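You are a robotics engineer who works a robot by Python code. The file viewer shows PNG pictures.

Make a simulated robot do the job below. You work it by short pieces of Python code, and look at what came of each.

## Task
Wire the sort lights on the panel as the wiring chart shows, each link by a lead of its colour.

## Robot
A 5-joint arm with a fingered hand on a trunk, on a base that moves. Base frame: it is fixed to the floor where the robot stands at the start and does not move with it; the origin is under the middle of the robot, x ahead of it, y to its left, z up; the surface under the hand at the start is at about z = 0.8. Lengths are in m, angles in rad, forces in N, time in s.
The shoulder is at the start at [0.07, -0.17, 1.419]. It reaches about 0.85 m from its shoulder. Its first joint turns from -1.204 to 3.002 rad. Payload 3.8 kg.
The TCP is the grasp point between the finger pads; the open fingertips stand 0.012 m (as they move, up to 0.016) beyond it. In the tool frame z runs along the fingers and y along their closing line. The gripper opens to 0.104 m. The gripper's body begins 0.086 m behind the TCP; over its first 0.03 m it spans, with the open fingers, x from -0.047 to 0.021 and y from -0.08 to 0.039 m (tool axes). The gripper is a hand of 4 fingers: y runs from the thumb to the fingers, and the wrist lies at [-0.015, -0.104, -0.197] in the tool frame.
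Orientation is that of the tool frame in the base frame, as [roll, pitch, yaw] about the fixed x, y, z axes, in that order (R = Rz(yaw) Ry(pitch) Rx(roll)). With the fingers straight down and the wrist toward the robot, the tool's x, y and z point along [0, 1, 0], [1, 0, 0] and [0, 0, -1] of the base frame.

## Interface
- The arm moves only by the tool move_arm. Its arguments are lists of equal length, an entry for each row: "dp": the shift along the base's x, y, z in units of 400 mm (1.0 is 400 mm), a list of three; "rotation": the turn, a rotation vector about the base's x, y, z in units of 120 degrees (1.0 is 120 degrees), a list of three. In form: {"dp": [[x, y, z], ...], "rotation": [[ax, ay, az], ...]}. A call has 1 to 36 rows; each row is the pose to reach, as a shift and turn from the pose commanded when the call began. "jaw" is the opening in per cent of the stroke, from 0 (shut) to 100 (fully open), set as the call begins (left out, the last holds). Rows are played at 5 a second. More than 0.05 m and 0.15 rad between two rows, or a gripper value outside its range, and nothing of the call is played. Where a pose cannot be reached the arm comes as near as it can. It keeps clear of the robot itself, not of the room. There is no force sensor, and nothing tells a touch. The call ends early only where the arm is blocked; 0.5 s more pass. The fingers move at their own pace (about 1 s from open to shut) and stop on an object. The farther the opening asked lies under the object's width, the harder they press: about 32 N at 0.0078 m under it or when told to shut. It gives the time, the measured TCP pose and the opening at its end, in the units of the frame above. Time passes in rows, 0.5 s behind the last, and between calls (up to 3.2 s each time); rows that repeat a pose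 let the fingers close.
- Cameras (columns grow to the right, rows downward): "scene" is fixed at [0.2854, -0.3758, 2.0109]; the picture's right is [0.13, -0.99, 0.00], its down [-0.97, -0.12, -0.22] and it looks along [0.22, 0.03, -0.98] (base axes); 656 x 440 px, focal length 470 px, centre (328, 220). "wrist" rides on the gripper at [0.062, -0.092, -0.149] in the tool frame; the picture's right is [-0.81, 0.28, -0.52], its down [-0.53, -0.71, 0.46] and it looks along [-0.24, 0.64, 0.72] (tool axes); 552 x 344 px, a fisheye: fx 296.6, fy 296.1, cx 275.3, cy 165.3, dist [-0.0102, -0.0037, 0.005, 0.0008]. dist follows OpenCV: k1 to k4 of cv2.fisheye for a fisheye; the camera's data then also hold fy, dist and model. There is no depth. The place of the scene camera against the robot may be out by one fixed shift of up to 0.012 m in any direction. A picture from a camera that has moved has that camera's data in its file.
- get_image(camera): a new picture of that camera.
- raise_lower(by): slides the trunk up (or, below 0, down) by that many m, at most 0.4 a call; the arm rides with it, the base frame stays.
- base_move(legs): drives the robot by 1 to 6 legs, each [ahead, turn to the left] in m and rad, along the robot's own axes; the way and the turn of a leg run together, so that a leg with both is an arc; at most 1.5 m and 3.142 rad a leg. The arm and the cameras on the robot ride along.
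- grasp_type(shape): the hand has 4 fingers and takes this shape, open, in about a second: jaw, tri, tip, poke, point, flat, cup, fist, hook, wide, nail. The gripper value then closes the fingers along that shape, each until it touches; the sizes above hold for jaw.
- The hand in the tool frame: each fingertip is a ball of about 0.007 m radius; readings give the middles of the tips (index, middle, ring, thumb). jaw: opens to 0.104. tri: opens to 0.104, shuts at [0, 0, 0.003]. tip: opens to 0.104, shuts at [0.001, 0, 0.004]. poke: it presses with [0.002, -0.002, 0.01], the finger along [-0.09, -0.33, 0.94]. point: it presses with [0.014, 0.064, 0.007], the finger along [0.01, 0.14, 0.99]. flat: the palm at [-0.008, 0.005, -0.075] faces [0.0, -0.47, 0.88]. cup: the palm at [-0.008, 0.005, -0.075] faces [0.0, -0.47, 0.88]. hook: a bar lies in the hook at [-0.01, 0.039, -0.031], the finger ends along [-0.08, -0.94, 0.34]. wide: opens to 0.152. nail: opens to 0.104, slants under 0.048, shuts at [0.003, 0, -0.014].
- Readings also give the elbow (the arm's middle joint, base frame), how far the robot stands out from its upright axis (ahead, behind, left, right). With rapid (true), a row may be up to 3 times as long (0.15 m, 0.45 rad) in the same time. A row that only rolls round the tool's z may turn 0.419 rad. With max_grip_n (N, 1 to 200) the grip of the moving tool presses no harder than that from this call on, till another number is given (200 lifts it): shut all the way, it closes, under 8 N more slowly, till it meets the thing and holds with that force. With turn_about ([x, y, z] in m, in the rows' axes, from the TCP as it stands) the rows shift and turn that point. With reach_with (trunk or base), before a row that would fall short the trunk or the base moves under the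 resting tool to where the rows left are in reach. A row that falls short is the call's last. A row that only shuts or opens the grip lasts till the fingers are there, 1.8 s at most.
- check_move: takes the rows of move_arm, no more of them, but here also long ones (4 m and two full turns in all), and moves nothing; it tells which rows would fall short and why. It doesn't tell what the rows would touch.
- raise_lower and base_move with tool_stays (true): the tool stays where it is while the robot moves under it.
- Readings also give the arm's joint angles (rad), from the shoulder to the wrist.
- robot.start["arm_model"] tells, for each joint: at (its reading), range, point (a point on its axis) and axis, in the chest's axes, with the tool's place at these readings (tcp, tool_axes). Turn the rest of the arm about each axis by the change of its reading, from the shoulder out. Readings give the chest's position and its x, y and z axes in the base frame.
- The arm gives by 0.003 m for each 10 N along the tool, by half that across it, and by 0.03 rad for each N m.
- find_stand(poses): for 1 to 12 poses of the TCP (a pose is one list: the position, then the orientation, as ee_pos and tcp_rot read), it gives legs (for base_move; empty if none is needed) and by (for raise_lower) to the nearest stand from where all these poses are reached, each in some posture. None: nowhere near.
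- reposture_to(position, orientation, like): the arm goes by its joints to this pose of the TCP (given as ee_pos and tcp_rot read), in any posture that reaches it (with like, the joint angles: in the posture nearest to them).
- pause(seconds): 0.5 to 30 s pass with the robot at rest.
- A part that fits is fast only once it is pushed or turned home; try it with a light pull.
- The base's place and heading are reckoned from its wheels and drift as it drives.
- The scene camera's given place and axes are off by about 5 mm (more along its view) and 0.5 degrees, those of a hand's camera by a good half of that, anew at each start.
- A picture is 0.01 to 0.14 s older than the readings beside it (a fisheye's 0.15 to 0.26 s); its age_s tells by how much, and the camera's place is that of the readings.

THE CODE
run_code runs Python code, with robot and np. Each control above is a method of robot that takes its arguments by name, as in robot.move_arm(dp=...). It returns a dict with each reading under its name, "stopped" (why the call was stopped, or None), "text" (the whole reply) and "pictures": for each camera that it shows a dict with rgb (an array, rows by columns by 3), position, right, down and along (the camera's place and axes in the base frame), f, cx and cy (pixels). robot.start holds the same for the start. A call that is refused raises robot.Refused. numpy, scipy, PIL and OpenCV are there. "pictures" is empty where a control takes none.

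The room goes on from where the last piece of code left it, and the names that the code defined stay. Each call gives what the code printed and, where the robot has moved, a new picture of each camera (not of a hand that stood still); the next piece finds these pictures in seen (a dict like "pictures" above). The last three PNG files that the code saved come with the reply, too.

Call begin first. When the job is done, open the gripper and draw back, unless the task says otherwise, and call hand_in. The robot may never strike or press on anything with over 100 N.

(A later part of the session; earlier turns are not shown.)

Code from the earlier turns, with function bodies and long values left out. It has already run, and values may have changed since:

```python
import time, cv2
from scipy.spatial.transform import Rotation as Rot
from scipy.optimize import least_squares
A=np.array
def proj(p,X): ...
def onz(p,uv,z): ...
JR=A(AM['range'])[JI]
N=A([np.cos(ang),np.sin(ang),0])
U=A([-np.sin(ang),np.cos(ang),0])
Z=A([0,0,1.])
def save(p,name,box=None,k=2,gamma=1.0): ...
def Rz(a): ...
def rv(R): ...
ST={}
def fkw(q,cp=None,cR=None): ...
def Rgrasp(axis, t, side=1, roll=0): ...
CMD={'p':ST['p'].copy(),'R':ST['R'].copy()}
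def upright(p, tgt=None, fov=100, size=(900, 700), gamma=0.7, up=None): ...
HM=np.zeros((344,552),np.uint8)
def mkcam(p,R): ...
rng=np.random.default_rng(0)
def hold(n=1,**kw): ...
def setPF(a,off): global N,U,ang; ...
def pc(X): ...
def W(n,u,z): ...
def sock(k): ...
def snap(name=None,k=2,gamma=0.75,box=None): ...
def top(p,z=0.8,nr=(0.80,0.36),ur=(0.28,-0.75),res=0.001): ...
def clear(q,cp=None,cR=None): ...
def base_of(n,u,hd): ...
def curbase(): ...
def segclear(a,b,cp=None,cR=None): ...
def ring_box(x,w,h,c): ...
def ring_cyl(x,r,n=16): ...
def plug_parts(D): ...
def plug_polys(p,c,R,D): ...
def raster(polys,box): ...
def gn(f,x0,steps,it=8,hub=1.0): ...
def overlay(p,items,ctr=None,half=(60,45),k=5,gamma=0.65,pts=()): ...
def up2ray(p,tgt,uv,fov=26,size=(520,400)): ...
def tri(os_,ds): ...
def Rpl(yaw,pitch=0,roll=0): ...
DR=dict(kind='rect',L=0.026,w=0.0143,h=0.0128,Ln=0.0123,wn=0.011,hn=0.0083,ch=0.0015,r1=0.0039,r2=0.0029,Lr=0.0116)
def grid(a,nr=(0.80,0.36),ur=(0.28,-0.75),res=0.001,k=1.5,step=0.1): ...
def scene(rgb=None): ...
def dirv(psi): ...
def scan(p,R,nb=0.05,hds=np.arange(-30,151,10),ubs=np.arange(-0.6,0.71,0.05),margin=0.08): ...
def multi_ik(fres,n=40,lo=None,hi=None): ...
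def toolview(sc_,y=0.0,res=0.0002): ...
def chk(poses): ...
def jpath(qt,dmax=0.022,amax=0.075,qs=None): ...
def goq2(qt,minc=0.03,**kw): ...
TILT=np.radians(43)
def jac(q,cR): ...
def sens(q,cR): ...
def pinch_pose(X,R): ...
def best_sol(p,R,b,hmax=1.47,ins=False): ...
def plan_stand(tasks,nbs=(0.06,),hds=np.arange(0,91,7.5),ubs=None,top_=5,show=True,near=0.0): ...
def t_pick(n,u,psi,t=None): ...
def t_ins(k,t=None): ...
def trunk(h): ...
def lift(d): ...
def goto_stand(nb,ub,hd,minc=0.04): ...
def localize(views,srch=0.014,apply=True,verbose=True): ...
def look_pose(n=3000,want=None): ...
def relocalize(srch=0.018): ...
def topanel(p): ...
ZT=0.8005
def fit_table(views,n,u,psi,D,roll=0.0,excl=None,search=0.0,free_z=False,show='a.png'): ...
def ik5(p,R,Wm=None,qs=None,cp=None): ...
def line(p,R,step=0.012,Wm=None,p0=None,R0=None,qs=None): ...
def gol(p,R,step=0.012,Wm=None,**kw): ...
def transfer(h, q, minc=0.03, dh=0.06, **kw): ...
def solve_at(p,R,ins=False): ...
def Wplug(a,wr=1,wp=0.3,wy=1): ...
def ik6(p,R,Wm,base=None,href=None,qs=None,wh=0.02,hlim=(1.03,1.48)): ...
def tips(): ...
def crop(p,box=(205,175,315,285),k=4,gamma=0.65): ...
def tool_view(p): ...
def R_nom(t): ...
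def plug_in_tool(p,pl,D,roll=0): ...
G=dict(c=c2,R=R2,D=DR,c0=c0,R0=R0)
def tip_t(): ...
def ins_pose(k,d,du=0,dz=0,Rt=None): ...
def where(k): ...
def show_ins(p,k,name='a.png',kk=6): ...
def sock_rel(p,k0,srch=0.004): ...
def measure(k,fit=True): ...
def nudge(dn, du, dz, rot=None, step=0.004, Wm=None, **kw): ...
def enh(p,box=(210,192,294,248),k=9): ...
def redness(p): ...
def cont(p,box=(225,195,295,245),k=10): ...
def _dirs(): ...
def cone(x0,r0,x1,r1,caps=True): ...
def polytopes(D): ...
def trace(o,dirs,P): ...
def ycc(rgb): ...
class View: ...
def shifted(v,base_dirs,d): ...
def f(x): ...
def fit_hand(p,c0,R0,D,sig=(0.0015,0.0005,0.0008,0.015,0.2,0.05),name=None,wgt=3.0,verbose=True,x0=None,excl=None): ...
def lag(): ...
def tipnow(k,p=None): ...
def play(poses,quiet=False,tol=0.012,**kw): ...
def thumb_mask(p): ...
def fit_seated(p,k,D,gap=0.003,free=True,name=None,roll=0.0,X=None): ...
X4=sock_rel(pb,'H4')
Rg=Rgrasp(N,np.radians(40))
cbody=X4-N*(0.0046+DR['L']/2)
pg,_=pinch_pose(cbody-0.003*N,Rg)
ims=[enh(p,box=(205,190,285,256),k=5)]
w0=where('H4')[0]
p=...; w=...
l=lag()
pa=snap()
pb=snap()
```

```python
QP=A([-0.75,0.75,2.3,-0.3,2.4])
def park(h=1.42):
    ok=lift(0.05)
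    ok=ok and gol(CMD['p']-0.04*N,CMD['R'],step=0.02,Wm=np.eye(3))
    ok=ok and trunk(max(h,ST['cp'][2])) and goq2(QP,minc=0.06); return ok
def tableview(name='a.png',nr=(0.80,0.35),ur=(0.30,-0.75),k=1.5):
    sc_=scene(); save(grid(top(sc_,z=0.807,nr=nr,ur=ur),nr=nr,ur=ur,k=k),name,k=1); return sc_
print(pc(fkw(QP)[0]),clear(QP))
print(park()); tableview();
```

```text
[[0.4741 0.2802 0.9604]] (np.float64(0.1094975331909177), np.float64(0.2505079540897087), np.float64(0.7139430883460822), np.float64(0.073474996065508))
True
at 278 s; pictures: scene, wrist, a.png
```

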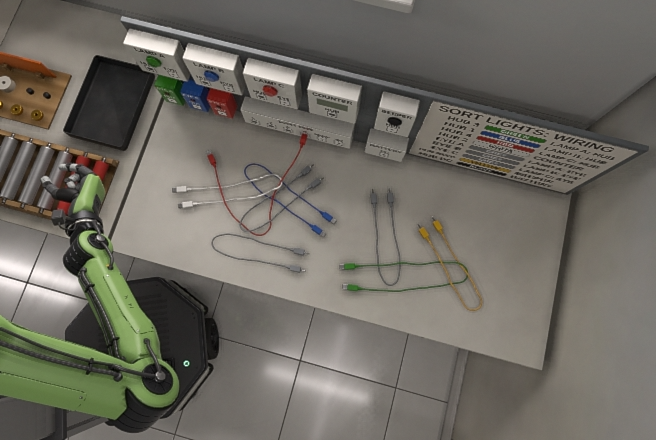

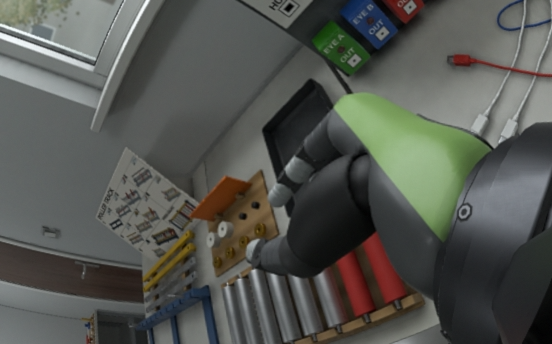

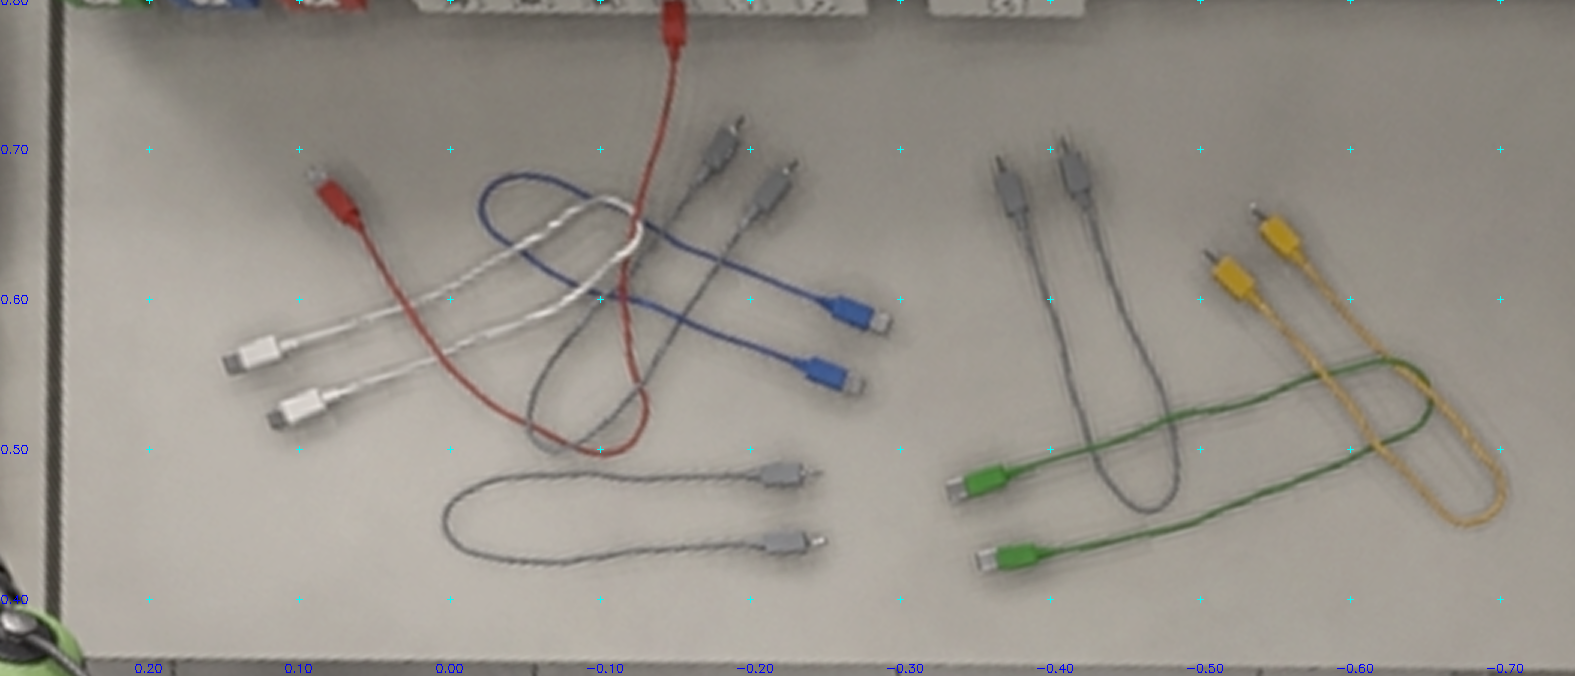

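```python
def look_at(X,dist=0.28,n=4000,minz=0.93,elev=0.75):
    best=None; q_=ST['q']
    for i in range(n):
        q=np.clip(q_+rng.normal(0,1,5)*[0.45,0.25,0.5,0.6,0.4],JR[:,0]+.08,JR[:,1]-.08)
        p,R,_=fkw(q); c=pc(p)[0]
        if c[2]<minz or c[0]>0.7 or q[4]<0.3: continue
        cm=mkcam(p,R); d=X-cm['position']; r_=np.linalg.norm(d); uv=proj(cm,X)[0]
        w=np.linalg.norm((uv-[140,150])/[90,110])**2+((r_-dist)/0.05)**2+(max(0,elev+d[2]/r_)/0.08)**2+0.3*np.linalg.norm(q-q_)
        if (best is None or w<best[0]) and min(clear(q))>0.06: best=(w,q)
    return best[1]
q=look_at(W(0.58,-0.03,0.8)); goq2(q,minc=0.05); hold(1); p=snap()
nr=(0.72,0.44); ur=(0.16,-0.24); save(grid(top(p,z=0.805,nr=nr,ur=ur,res=0.0003),nr=nr,ur=ur,res=0.0003,k=1,step=0.05),'a.png',k=1)
```

```text
at 283 s; pictures: scene, wrist, a.png
```

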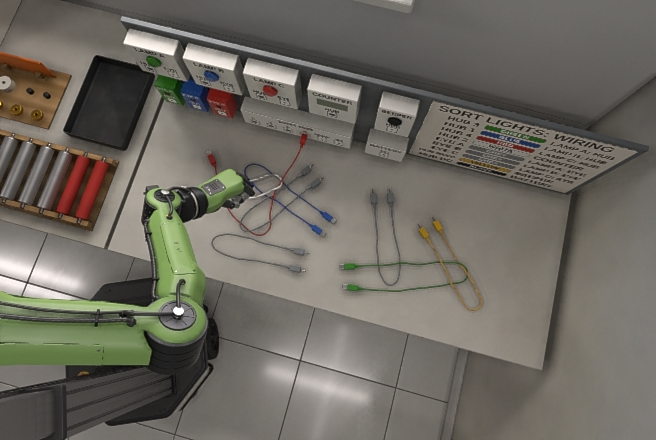

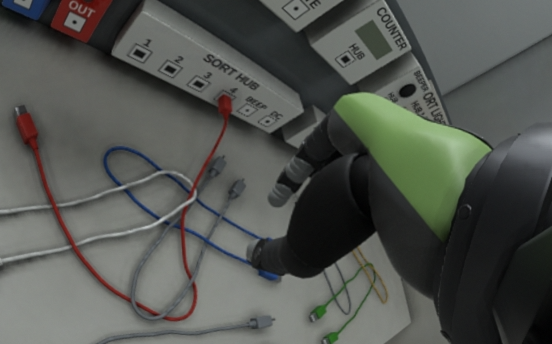

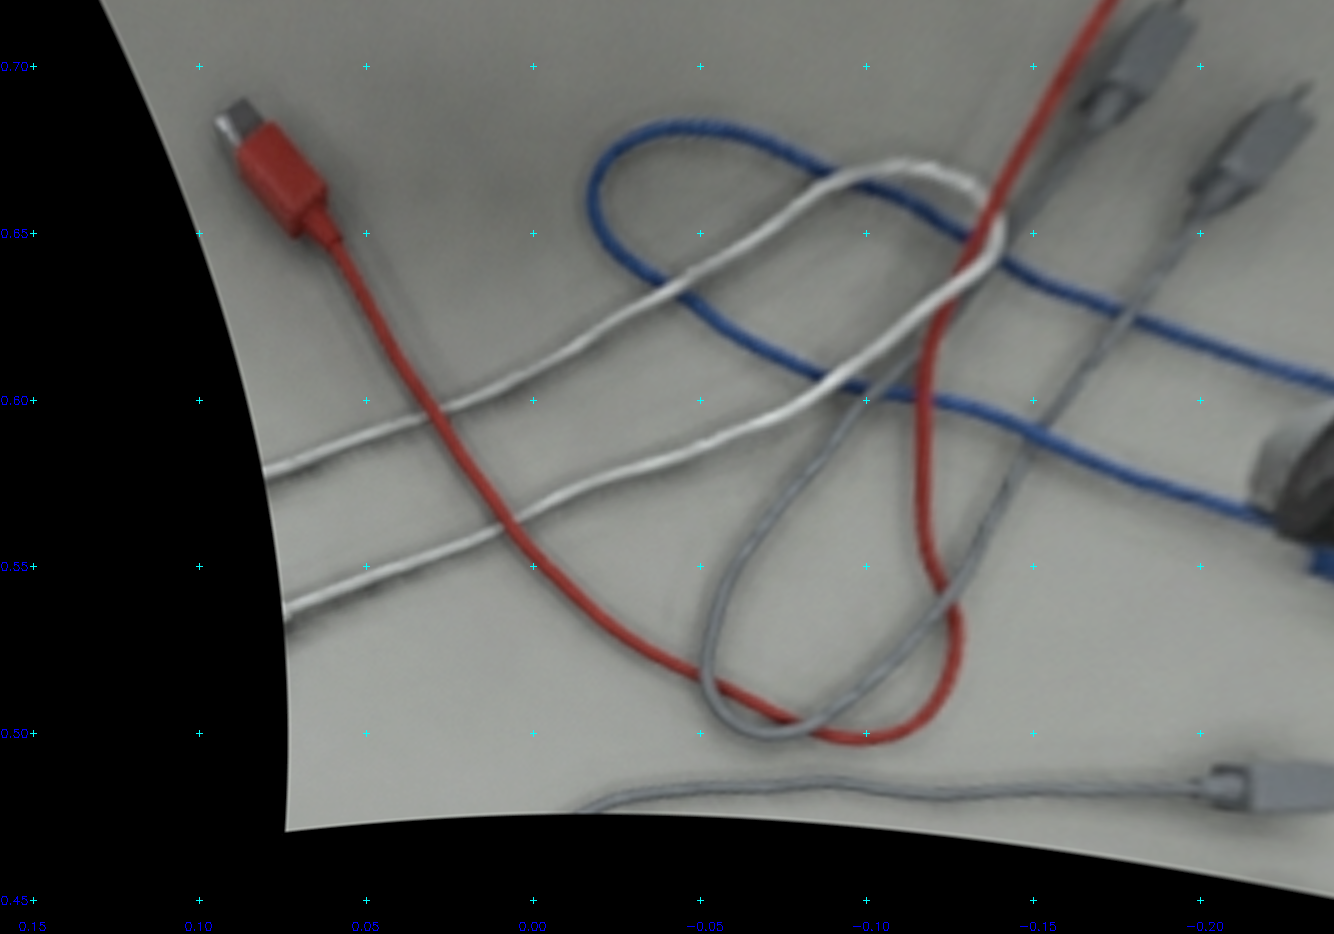

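```python
def solve6(p,R,a,wp=0.3,wr=1,wy=1,href=None,wh=0.01,base=None,seeds=None):
    best=None; cR=ST['cR'] if base is None else Rz(base[2]); b=curbase() if base is None else base
    for qs in (seeds or [ST['q'],A([-0.4,1.06,1.7,-1.0,2.4]),A([0.1,0.8,1.0,-0.8,2.2]),A([-0.5,0.7,1.6,0.2,1.9])]):
        for hr in ([href] if href else [1.15,1.35]):
            h,q,B,ep,er=ik6(p,R,Wplug(a,wr,wp,wy),base=base,href=hr,qs=qs,wh=wh)
            if ep>0.002 or q[4]<0.3: continue
            c=pc(fkw(q,A([b[0],b[1],h]),cR)[2][2:4])
            if c[:,2].min()<0.89: continue
            mg=min((q-JR[:,0]).min(),(JR[:,1]-q).min(),q[2]-0.1)
            cost=np.linalg.norm(er*[wr,wp,wy])+0.15/max(mg,0.01)+3*abs(h-(href or 1.27))
            if best is None or cost<best[0]: best=(cost,h,q,er)
    return best
a_=dirv(np.radians(-35)); pg,Rg,_=t_pick(0.67,-0.215,-35); print(solve6(pg,Rg,a_))
JV=[]
for dist,el in ((0.2,0.8),(0.19,0.5)):
    q=look_at(W(0.68,-0.205,0.8),dist=dist,minz=0.89,elev=el,n=5000)
    if goq2(q,minc=0.05): hold(2); JV.append(snap())
tg=W(0.685,-0.2,0.807)
save(np.hstack([upright(p,tg,fov=30,size=(700,500)) for p in JV]),'a.png',k=1)
```

```text
(np.float64(0.6819754901094489), np.float64(1.215218728621949), array([ 0.0284,  0.9333,  1.2088, -1.4526,  2.7119]), array([-0.0002, -0.0013, -0.0001]))
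at 289 s; pictures: scene, wrist, a.png
```

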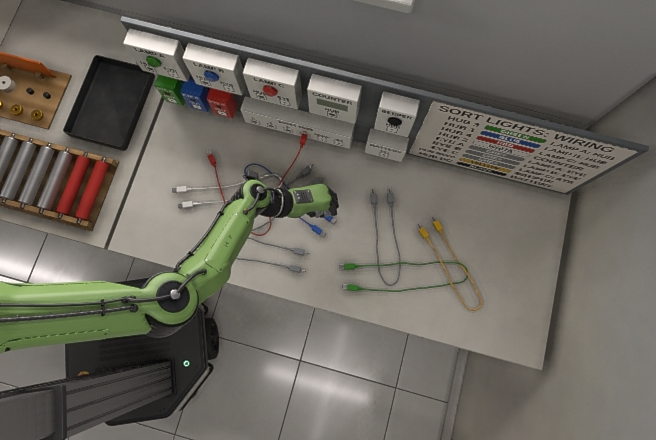

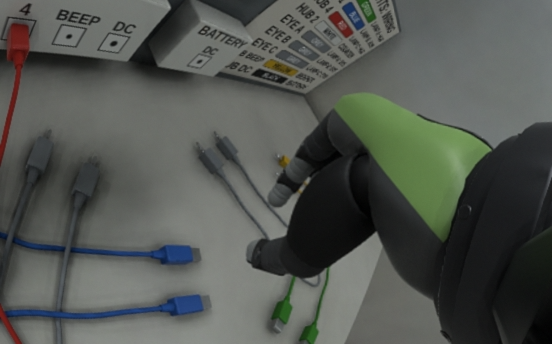

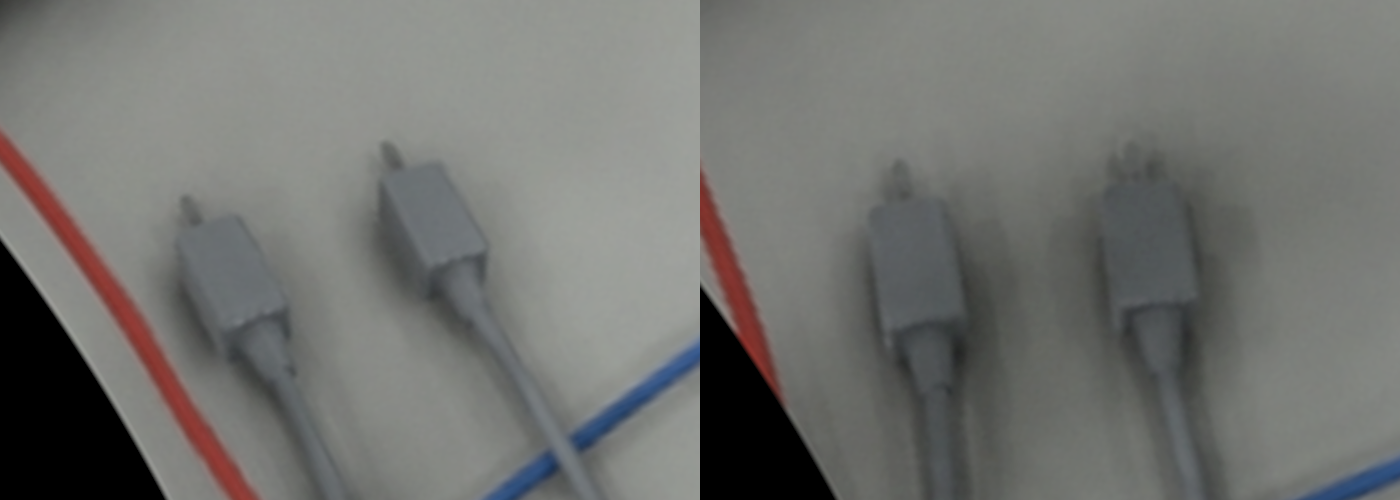

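```python
DJ=dict(DR,kind='jack',wn=0.0035,hn=0.0035,Ln=0.013,ch=0.002,cw=0.0009,L=0.0262,w=0.0145,h=0.0132,rho=0.0015,r1=0.0043,r2=0.0028)
pj=fit_table(JV,0.672,-0.214,-36,DJ,search=0.004,show=None)
pvs=[topanel(p) for p in JV]; keys=['L','w','h','Ln','wn']
c=A([pj[0],pj[1],ZT+0.0066]); vs=[View(p,c,Rpl(np.radians(pj[2])),DJ,HM) for p in pvs]
def f(x):
    D=dict(DJ,**dict(zip(keys,x[5:]))); return np.concatenate([v.res(A([x[2*i],x[2*i+1],c[2]]),Rpl(x[4]),D) for i,v in enumerate(vs)])
x,cst=gn(f,np.r_[c[:2],c[:2],np.radians(pj[2]),[DJ[k] for k in keys]],[4e-4]*4+[0.02]+[5e-4]*5,it=8); print(x[:4],np.degrees(x[4]),{k:round(float(v)*1e3,2) for k,v in zip(keys,x[5:])},cst)
D=dict(DJ,**dict(zip(keys,x[5:])))
save(np.hstack([overlay(p,[(A([x[2*i],x[2*i+1],c[2]]),Rpl(x[4]),D)],half=(40,45),k=6) for i,p in enumerate(pvs)]),'a.png',k=1)
```

```text
plug [ 0.6709 -0.2109  0.8071] -38.7 cost 0.17
[ 0.6723 -0.2112  0.6696 -0.2109] -40.343131302949054 {'L': 26.6, 'w': 14.6, 'h': 16.25, 'Ln': 14.7, 'wn': 2.93} 0.12442273511193792
at 289 s; pictures: a.png
```

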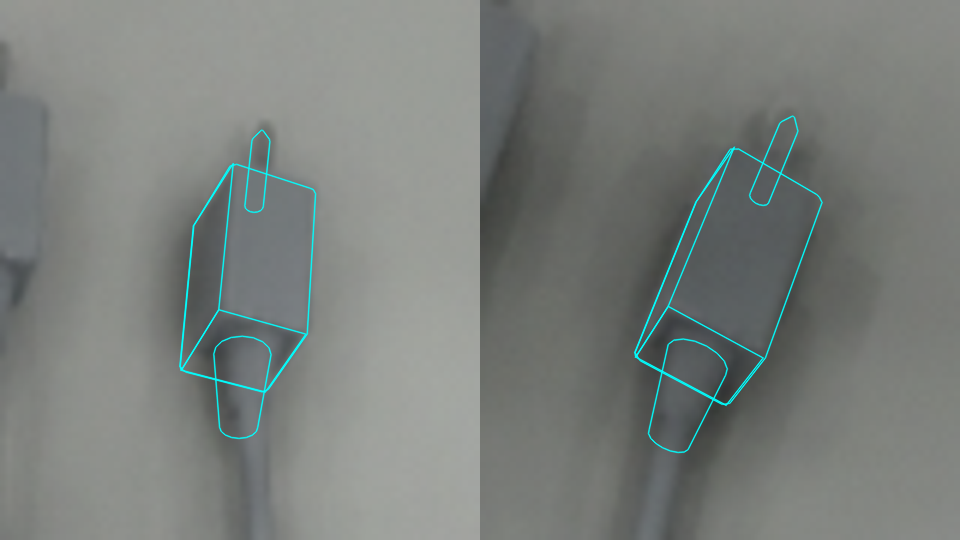

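```python
DJ=dict(DR,kind='jack',wn=0.0035,hn=0.0035,Ln=0.0142,ch=0.002,cw=0.0008,L=0.0265,w=0.0147,h=0.0135,rho=0.0018,r1=0.0044,r2=0.0027)
def grasp_pose(pl,t,back=0.002,flip=False,z=0.8087):
    a=dirv(np.radians(pl[2]+(180 if flip else 0))); R=Rgrasp(a,t); p,_=pinch_pose(W(pl[0],pl[1],z)-back*dirv(np.radians(pl[2])),R); return p,R,a
def approach(pl,D,t=TILT,flip=False,roll=0.0,search=0.005,href=None,backv=0.045,show='a.png'):
    pg,Rg,a=grasp_pose(pl,t,flip=flip); s_=solve6(pg,Rg,a,href=href)
    if s_ is None: print('no arm solution'); return None
    _,h,q,er=s_; print('h',round(h,3),np.round(q,2),'err deg',np.round(er,1))
    if abs(er[0])>4 or abs(er[2])>5 or er[1]>12 or er[1]<-4: print('too askew'); return None
    cp=ST['cp'].copy(); cp[2]=h; qA=ik5(pg-backv*a+0.04*Z,Rg,qs=q,cp=cp)
    hh=min(max(h+0.09,ST['cp'][2]),1.485)
    if ST['cp'][2]<hh-0.005 and not trunk(hh): return None
    if not goq2(qA,minc=0.04,jaw=27): return None
    if not trunk(h): return None
    hold(1); p=snap(); pl=fit_table([p],*pl,D,roll=roll,search=search,show=show)
    G.update(D=D,pl=pl,t=t,flip=flip,roll=roll); return pl
def descend(pl=None,back=0.002,jaw=27):
    pl=G['pl'] if pl is None else pl; G['pl']=pl; pg,Rg,a=grasp_pose(pl,G['t'],back,G['flip']); Wm=Wplug(a)
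    if not gol(pg+0.025*Z,Rg,Wm=Wm,jaw=jaw): return False
    ls=[ST['p']-CMD['p']]
    if not gol(pg+0.005*Z,Rg,step=0.007,Wm=Wm): return False
    ls.append(ST['p']-CMD['p']); e=np.mean(ls,0)*0.7
    if not gol(pg-e,Rg,step=0.003,Wm=Wm): return False
    print('down: off mm',np.round(Wplug(a,1,1,1)@(ST['p']-pg)*1e3,1),'deg',np.round(np.degrees(Wplug(a,1,1,1)@rv(ST['R']@Rg.T)),1)); return True
def grip(name='b.png'):
    p0_=snap(); hold(2,jaw=0,max_grip_n=7); hold(3,jaw=0,max_grip_n=200); p2=snap(); f=ST['r']['fingertips']; print('grip',ST['r']['grip_width'],f[0],f[3])
    G['ref']=p2
    if name: save(np.hstack([enh(p0_,box=(210,185,305,270),k=5),enh(p2,box=(210,185,305,270),k=5)]),name,k=1)
    return p2
pj=approach((0.671,-0.211,-39),DJ,search=0.003)
if pj and descend(): grip()
```

```text
h 1.198 [ 0.07  0.94  1.23 -1.56  2.72] err deg [-0. -0. -0.]
plug [ 0.673  -0.211   0.8072] -42.4 cost 0.15
down: off mm [-0.3 -0.2  0.6] deg [0.5 2.1 0.4]
grip 0.0083 [0.0008, 0.0111, 0.0039] [0.0011, -0.013, 0.0037]
at 302 s; pictures: scene, wrist, a.png, b.png
```

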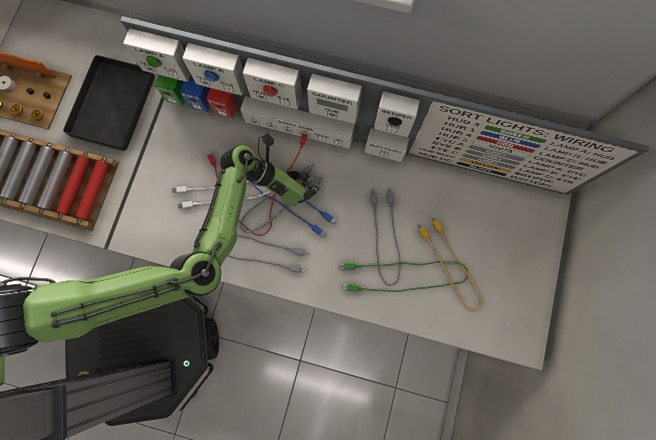

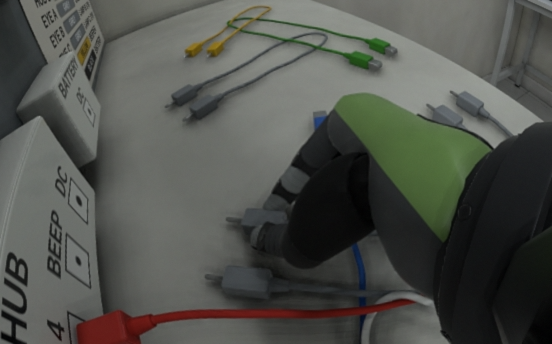

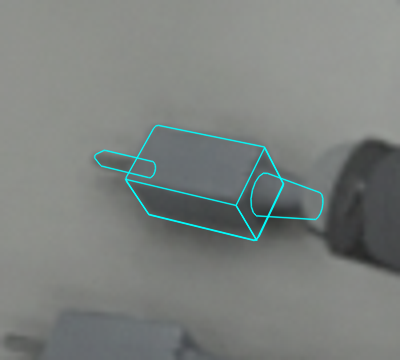

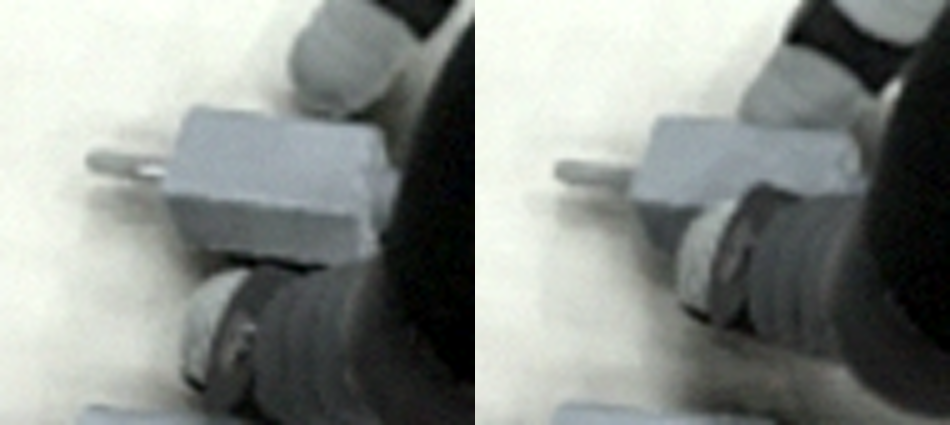

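```python
def ik_soft(p,R,qs,cp=None,Wm=None,reg=0.15):
    Wm=np.eye(3) if Wm is None else Wm
    def f(q):
        a,B,_=fkw(q,cp); return np.r_[(a-p)*50,Wm@rv(B@R.T),reg*(q-qs)]
    lo,hi=JR[:,0]+.1,JR[:,1]-.1; lo[2]=0.3; lo[1]=0.25; lo[4]=0.3
    return least_squares(f,np.clip(qs,lo+1e-3,hi-1e-3),bounds=(lo,hi)).x
def carry(n,u,z,psi,t=None,h=None,minc=0.02,dry=False):
    a=dirv(np.radians(psi)); R=Rgrasp(a,G['t'] if t is None else t); p,_=pinch_pose(W(n,u,z),R)
    h0=ST['cp'][2]; h=h0 if h is None else h; p0,R0=ST['p'].copy(),ST['R'].copy(); w=rv(R@R0.T)
    K=max(1,int(np.ceil(max(np.linalg.norm(p-p0)/0.06,np.linalg.norm(w)/0.3,abs(h-h0)/0.04)))); q=ST['q'].copy(); plan=[]
    for k in range(1,K+1):
        cp=ST['cp'].copy(); cp[2]=h0+(h-h0)*k/K; pk=p0+(p-p0)*k/K; q=ik_soft(pk,Rot.from_rotvec(w*k/K).as_matrix()@R0,q,cp); e=np.linalg.norm(fkw(q,cp)[0]-pk)
        if e>0.01 or min(clear(q,cp))<min(minc,min(clear(ST['q']))-0.002): print('carry: cannot',k,K,round(e,3),np.round(clear(q,cp),3),np.round(q,2)); return False
        plan.append((cp[2],q))
    if dry: print(np.round(q,2),np.round(np.degrees(Wplug(a,1,1,1)@rv(fkw(q,cp)[1]@R.T)),1)); return True
    if abs(h-h0)<1e-4:
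        P=[];qs=ST['q']
        for _,q in plan: P+=jpath(q,qs=qs,dmax=0.018); qs=q
        if not play(P) and not(ST['why']=='short' and goq2(q,minc)): return False
    else:
        hp=h0
        for hk,q in plan:
            if hk>hp:
                if not(lift(hk-hp) and goq2(q,0.0)): return False
            else:
                if not(goq2(q,0.0) and lift(hk-hp)): return False
            hp=hk
    print('at',np.round(pc(ST['p'])[0],3),'h',round(ST['cp'][2],3),'deg off',np.round(np.degrees(Wplug(a,1,1,1)@rv(ST['R']@R.T)),1)); return True
ok=lift(0.09) and carry(0.56,-0.19,0.93,-10) and carry(0.47,-0.08,0.96,50,h=1.36) and carry(0.46,0.12,0.98,90,h=1.42)
```

```text
at [ 0.558 -0.187  0.931] h 1.286 deg off [-22.9   4.1 -11.9]
at [ 0.468 -0.081  0.964] h 1.361 deg off [ -9.4  31.1 -38.7]
at [0.458 0.12  0.982] h 1.421 deg off [ 11.6  26.  -10.7]
at 329 s; pictures: scene, wrist
```

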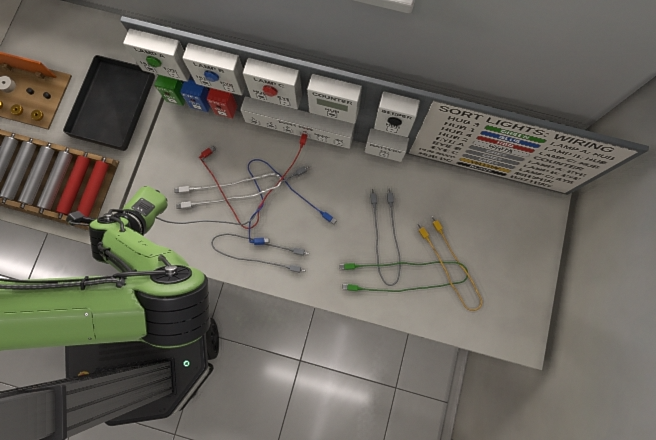

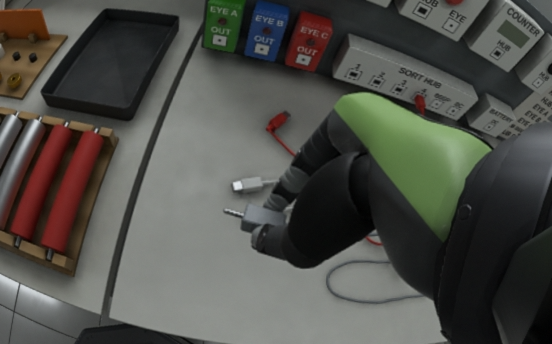

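```python
sc_=tableview(nr=(0.80,0.40),ur=(0.22,-0.32),k=2.6)
```

```text
at 332 s; pictures: a.png
```

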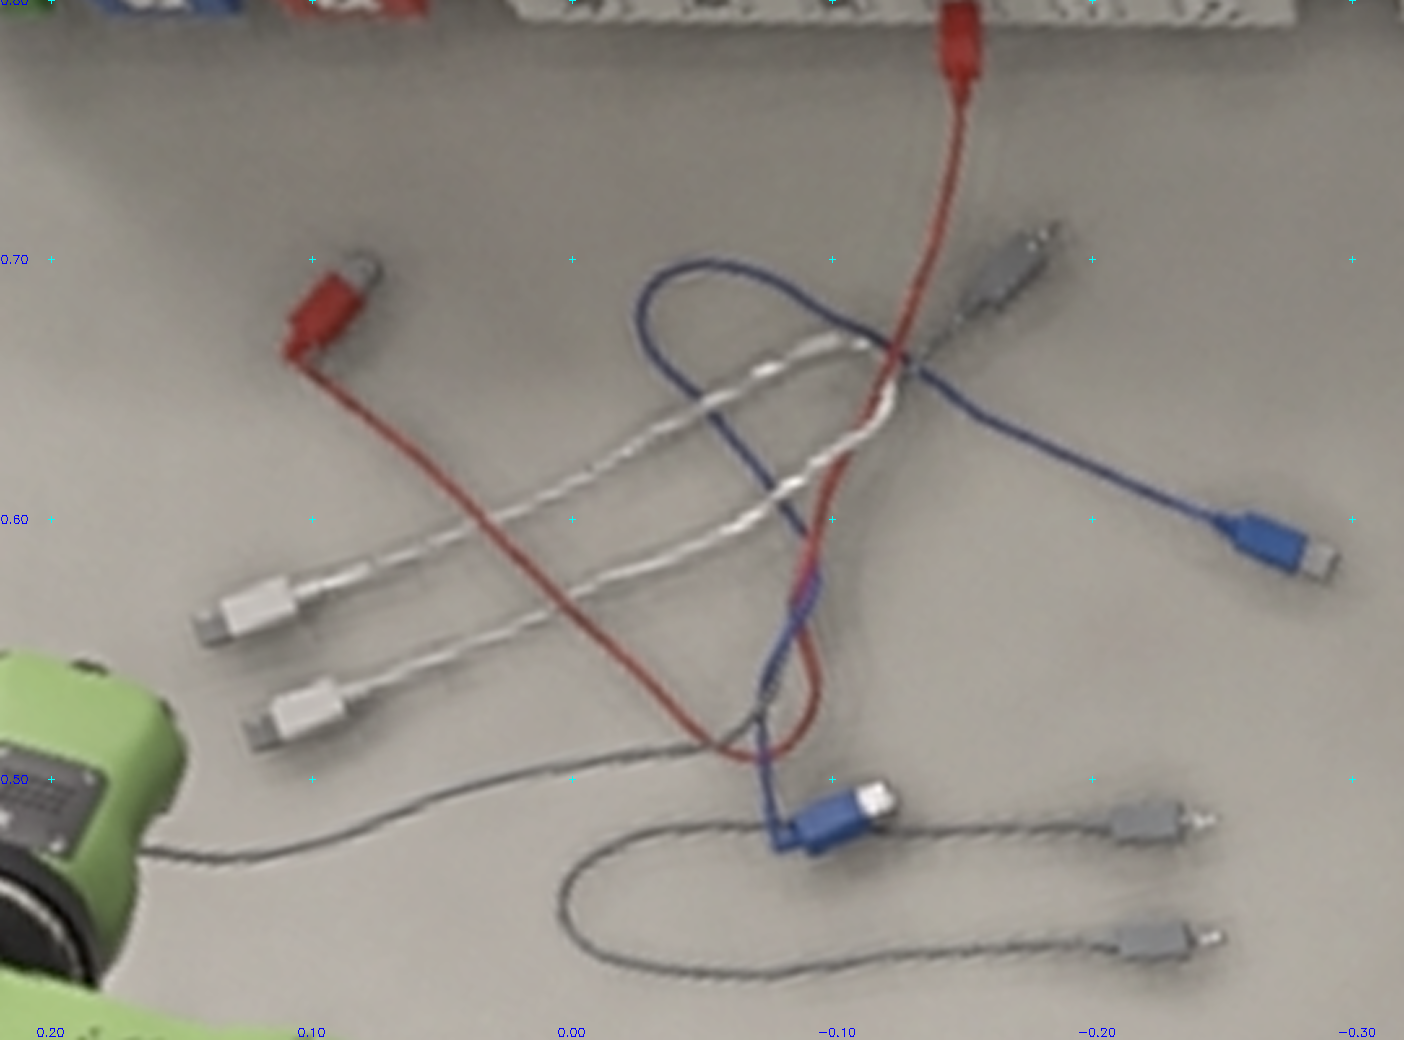

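```python
def putdown(n,u,psi,t=None,href=None,jaw=30):
    t=G['t'] if t is None else t; a=dirv(np.radians(psi)); R=Rgrasp(a,t); p,_=pinch_pose(W(n,u,0.8095),R)
    s_=solve6(p,R,a,href=href,wy=0.3,wp=0.3,seeds=[ST['q']])
    if s_ is None: print('no solution'); return False
    _,h,q,er=s_; print('put h',round(h,3),np.round(q,2),np.round(er,1))
    if abs(er[0])>7 or er[1]<-5: print('too askew'); return False
    up=min(0.07,1.485-h); cp=ST['cp'].copy(); cp[2]=h+up; B=fkw(q)[1]; qa=q if up>0.06 else ik5(p+0.07*Z,B,qs=q,cp=cp)
    if not transfer(h+up,qa,minc=0.02,dh=0.04): return False
    if not lift(-up+0.02): return False
    if not gol(p,B,step=0.005,Wm=Wplug(a)): return False
    hold(4,jaw=jaw); return lift(0.06) if ST['cp'][2]<1.42 else gol(p+0.06*Z,B)
ok=putdown(0.445,0.17,100); print(ok)
if ok:
    trunk(1.42); q=look_at(W(0.58,-0.08,0.8),dist=0.21,minz=0.9,elev=0.8,n=6000); goq2(q,minc=0.05); hold(1); p=snap()
    nr=(0.72,0.45); ur=(0.03,-0.22); save(grid(top(p,z=0.807,nr=nr,ur=ur,res=0.00025),nr=nr,ur=ur,res=0.00025,k=1,step=0.05),'a.png',k=1)
```

```text
put h 1.261 [-0.91  1.09  1.95  0.08  1.73] [-0.  0. -0.]
True
at 354 s; pictures: scene, wrist, a.png
```

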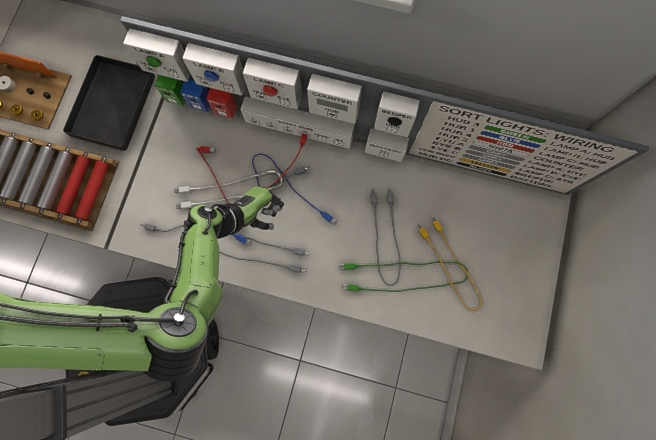

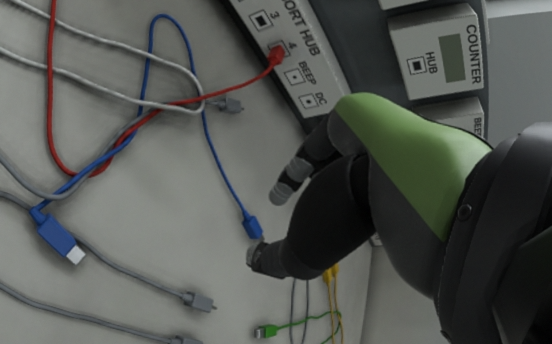

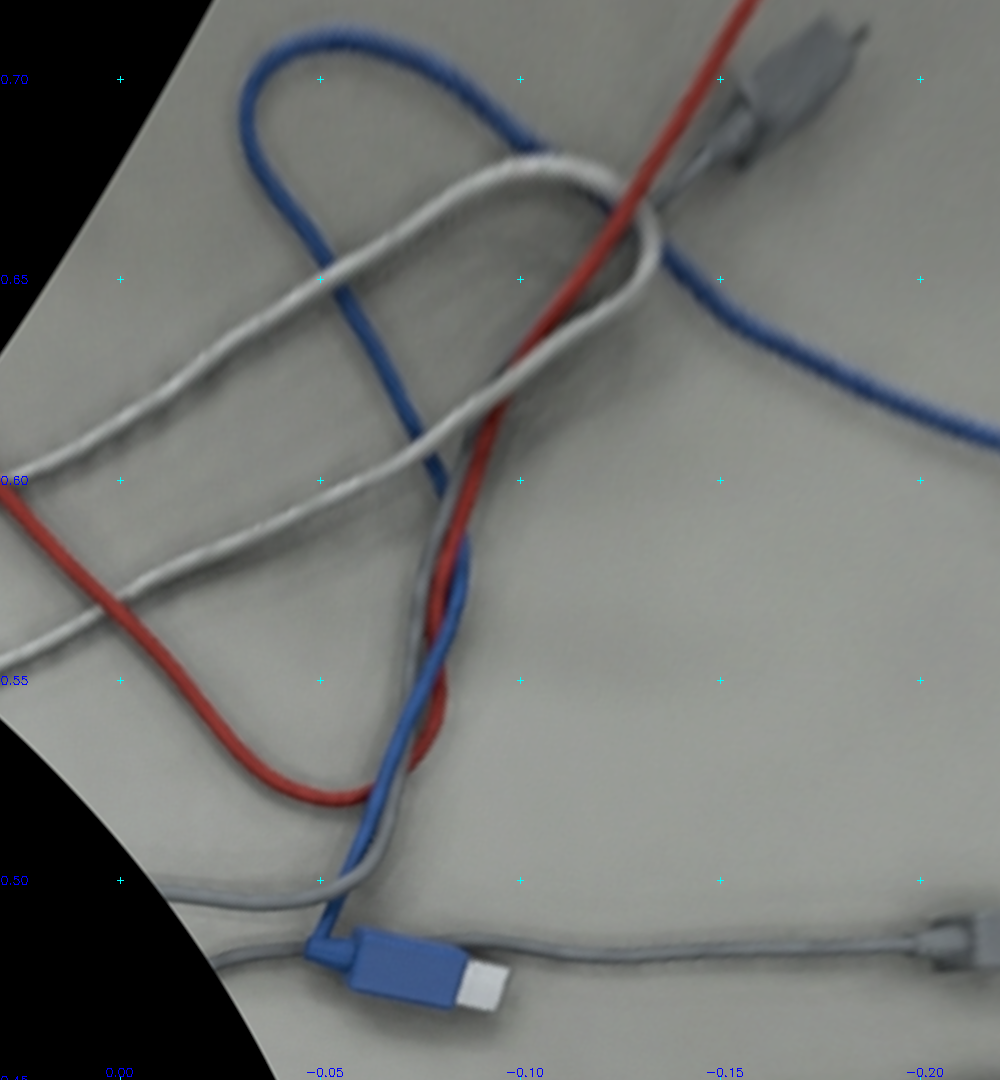

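```python
sc_=scene(); print(pc(onz(sc_,[(149,227)],0.81)))
pj=approach((0.445,0.172,100),DJ,search=0.008)
```

```text
[[0.4447 0.1733 0.81  ]]
h 1.26 [-0.91  1.09  1.95  0.08  1.73] err deg [-0.  0. -0.]
plug [0.4455 0.1726 0.8072] 91.8 cost 0.06
at 362 s; pictures: scene, wrist, a.png
```

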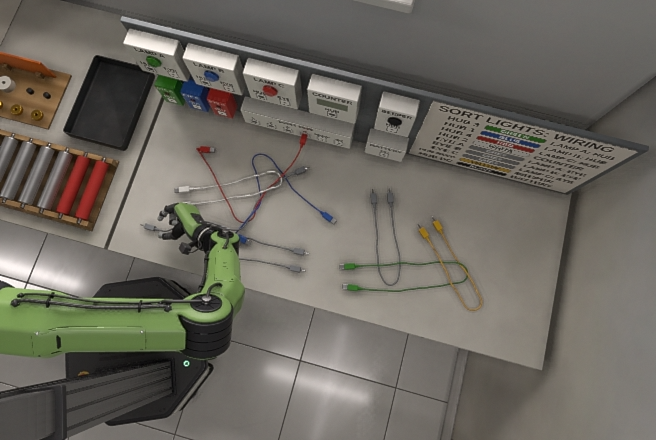

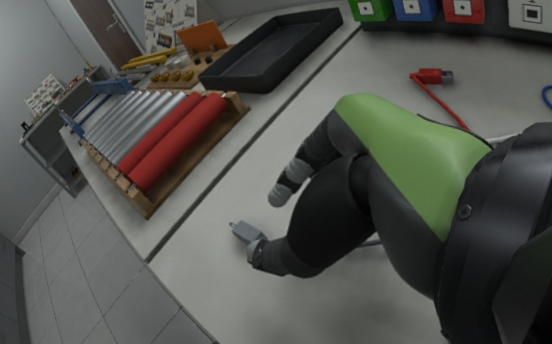

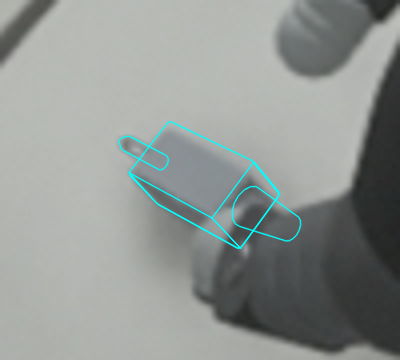

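```python
ok=descend() and grip(None) is not None
ok=ok and lift(0.05) and carry(0.46,0.10,0.94,90,h=1.38) and carry(0.49,0.0,1.03,90,h=1.46) and carry(0.50,-0.10,1.05,90) and carry(0.485,-0.17,1.02,90) and carry(0.44,-0.18,0.98,90,h=1.42)
sc1=scene()
ok=ok and carry(0.41,-0.12,0.92,90,h=1.38) and carry(0.405,-0.04,0.875,90,h=1.34) and carry(0.41,0.05,0.86,90)
sc2=scene(); nr=(0.72,0.33); ur=(0.2,-0.3)
save(np.hstack([grid(top(s_,z=0.807,nr=nr,ur=ur),nr=nr,ur=ur,k=1.6) for s_ in (sc1,sc2)]),'a.png',k=1)
```

```text
down: off mm [ 0.9  0.3 -0.2] deg [  1.1 -11.8   2.3]
grip 0.0006 [0.0012, 0.01, 0.004] [-0.0016, -0.0111, 0.0026]
at [0.455 0.103 0.942] h 1.38 deg off [  6.3 -10.5  13.2]
at [0.488 0.005 1.029] h 1.46 deg off [  4.8 -10.1  12.3]
at [ 0.498 -0.096  1.049] h 1.46 deg off [ 2.8 -7.   7.8]
at [ 0.483 -0.169  1.018] h 1.46 deg off [-0.4  1.8 -1.5]
STOP? None err [ 0.0349  0.0107 -0.0055] [-0.0196 -0.0081 -0.0165] ['out of reach, approached as far as the arm can: row 1 (row 1: the arm is stretched; short by 0.01 m and 0.0 rad)']
at [ 0.441 -0.183  0.982] h 1.422 deg off [ 0.4  0.6 -0.4]
at [ 0.413 -0.125  0.922] h 1.379 deg off [ 1.4 -5.3  5. ]
at [ 0.407 -0.044  0.876] h 1.341 deg off [ 3.5 -9.9 10.4]
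at [0.413 0.046 0.86 ] h 1.34 deg off [ 4.4 -8.5 10. ]
at 398 s; pictures: scene, wrist, a.png
```

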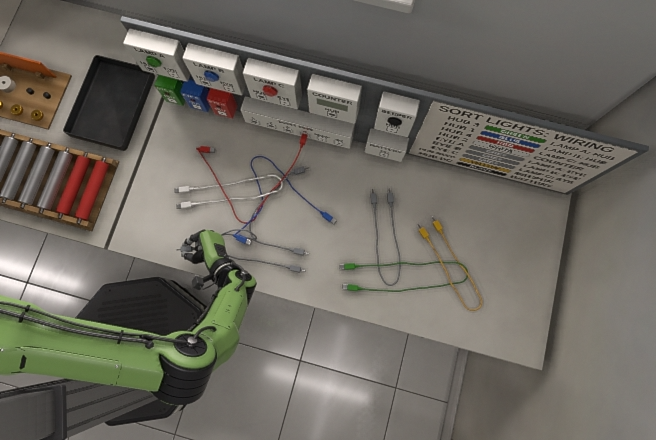

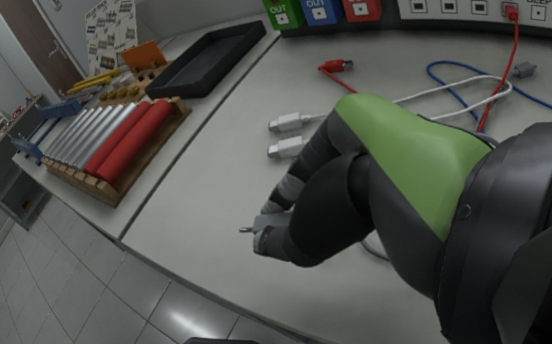

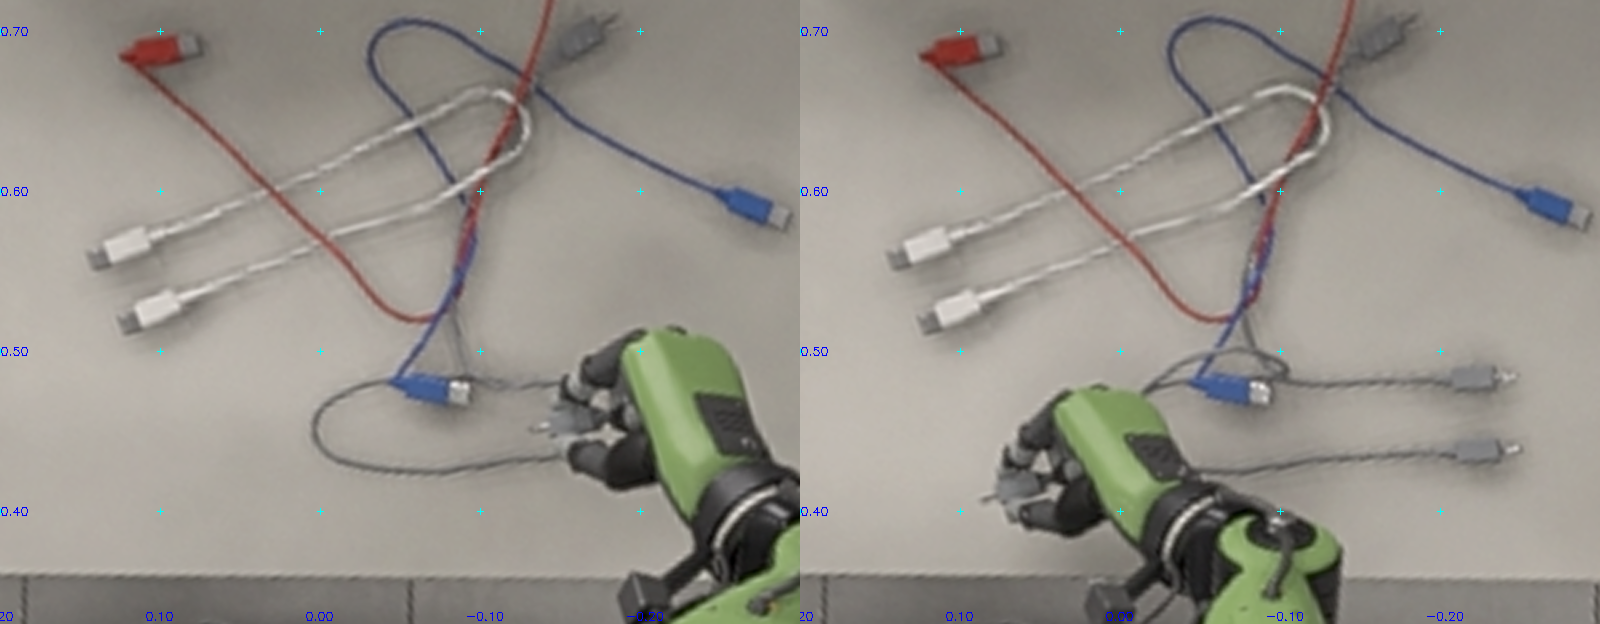

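```python
T3=np.radians(30)
ok=carry(0.44,-0.03,0.97,90,T3,h=1.40) and carry(0.44,-0.20,0.96,75,T3,h=1.36) and carry(0.42,-0.265,0.87,70,T3,h=1.28)
sc1=scene()
ok=ok and carry(0.385,-0.25,0.835,70,T3,h=1.26,minc=0.005) and carry(0.33,-0.19,0.828,80,T3,minc=0.0) and carry(0.295,-0.09,0.828,90,T3,minc=0.0)
sc2=scene()
save(np.hstack([grid(top(s_,z=0.807,nr=(0.68,0.28),ur=ur),nr=(0.68,0.28),ur=ur,k=1.6) for s_ in (sc1,sc2)]),'a.png',k=1)
```

```text
at [ 0.445 -0.034  0.971] h 1.399 deg off [  9.7 -20.8  17.9]
at [ 0.441 -0.206  0.964] h 1.359 deg off [  7.1 -14.5  13.6]
at [ 0.419 -0.269  0.876] h 1.283 deg off [ 3.5 -7.8  6.8]
at [ 0.385 -0.255  0.84 ] h 1.26 deg off [ 4.8 -9.7  8.9]
at [ 0.33  -0.195  0.831] h 1.26 deg off [  2.6 -18.   12.2]
at [ 0.296 -0.095  0.83 ] h 1.26 deg off [  2.1 -28.   18. ]
at 420 s; pictures: scene, wrist, a.png
```

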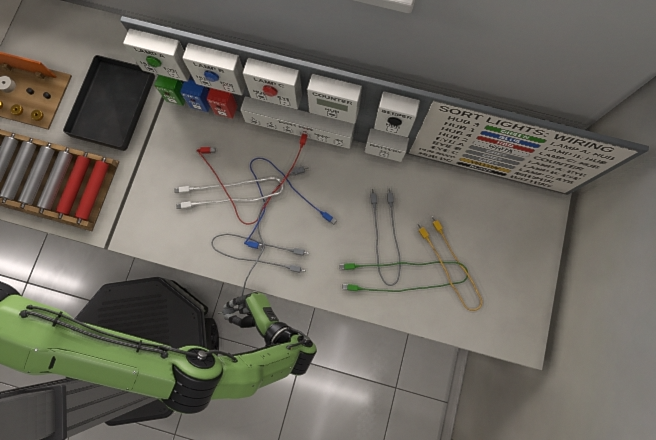

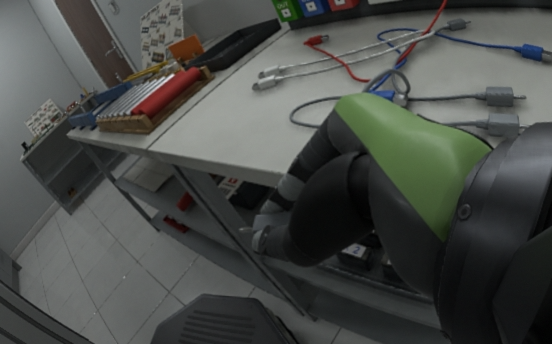

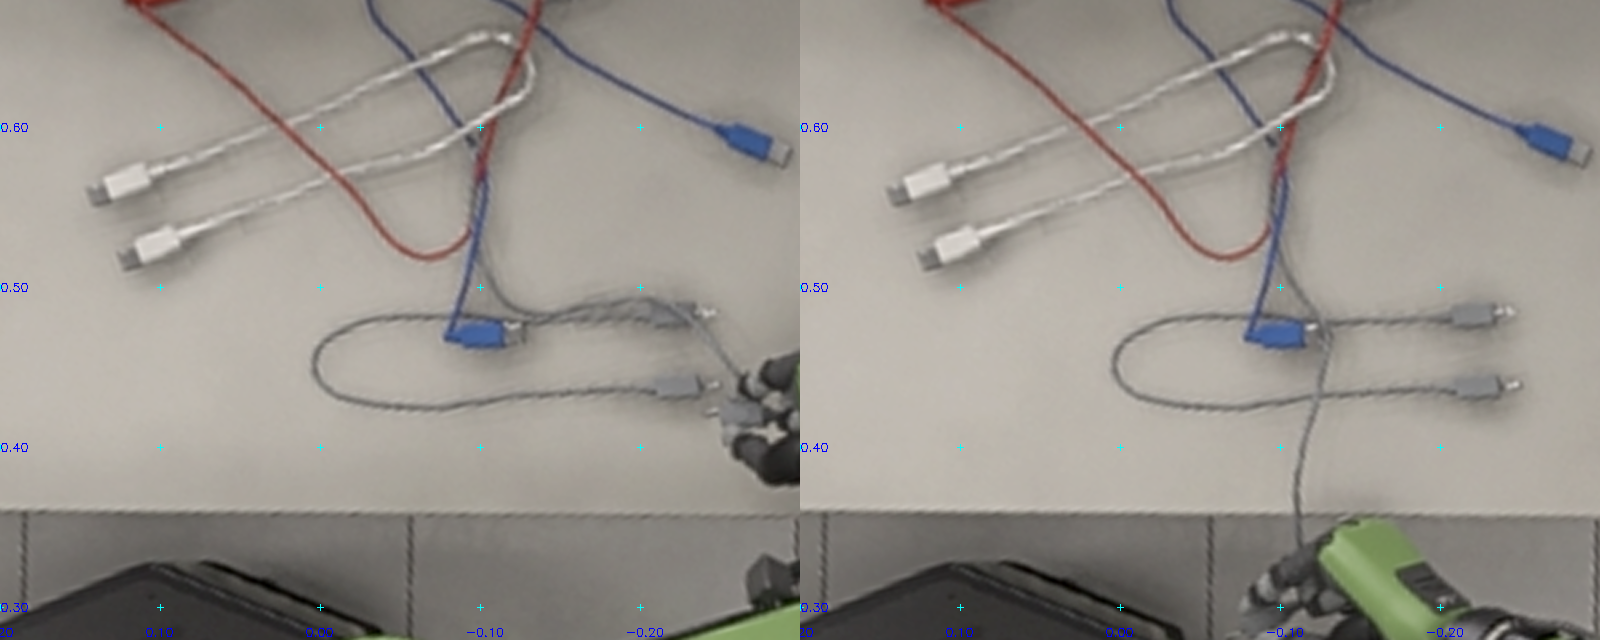

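```python
ok=carry(0.33,-0.04,0.85,90,TILT,minc=0.0) and putdown(0.40,0.005,95,t=np.radians(40))
if ok:
    trunk(1.42); q=look_at(W(0.50,-0.08,0.8),dist=0.23,minz=0.9,elev=0.8,n=6000); goq2(q,minc=0.05); hold(1); p=snap()
    nr=(0.63,0.37); ur=(0.06,-0.22); save(grid(top(p,z=0.807,nr=nr,ur=ur,res=0.0003),nr=nr,ur=ur,res=0.0003,k=1,step=0.05),'a.png',k=1)
```

```text
at [ 0.33  -0.048  0.851] h 1.26 deg off [  5.2 -23.4  20.9]
put h 1.346 [-0.93  0.94  1.35  0.6   1.61] [-0.  0. -0.]
at 440 s; pictures: scene, wrist, a.png
```

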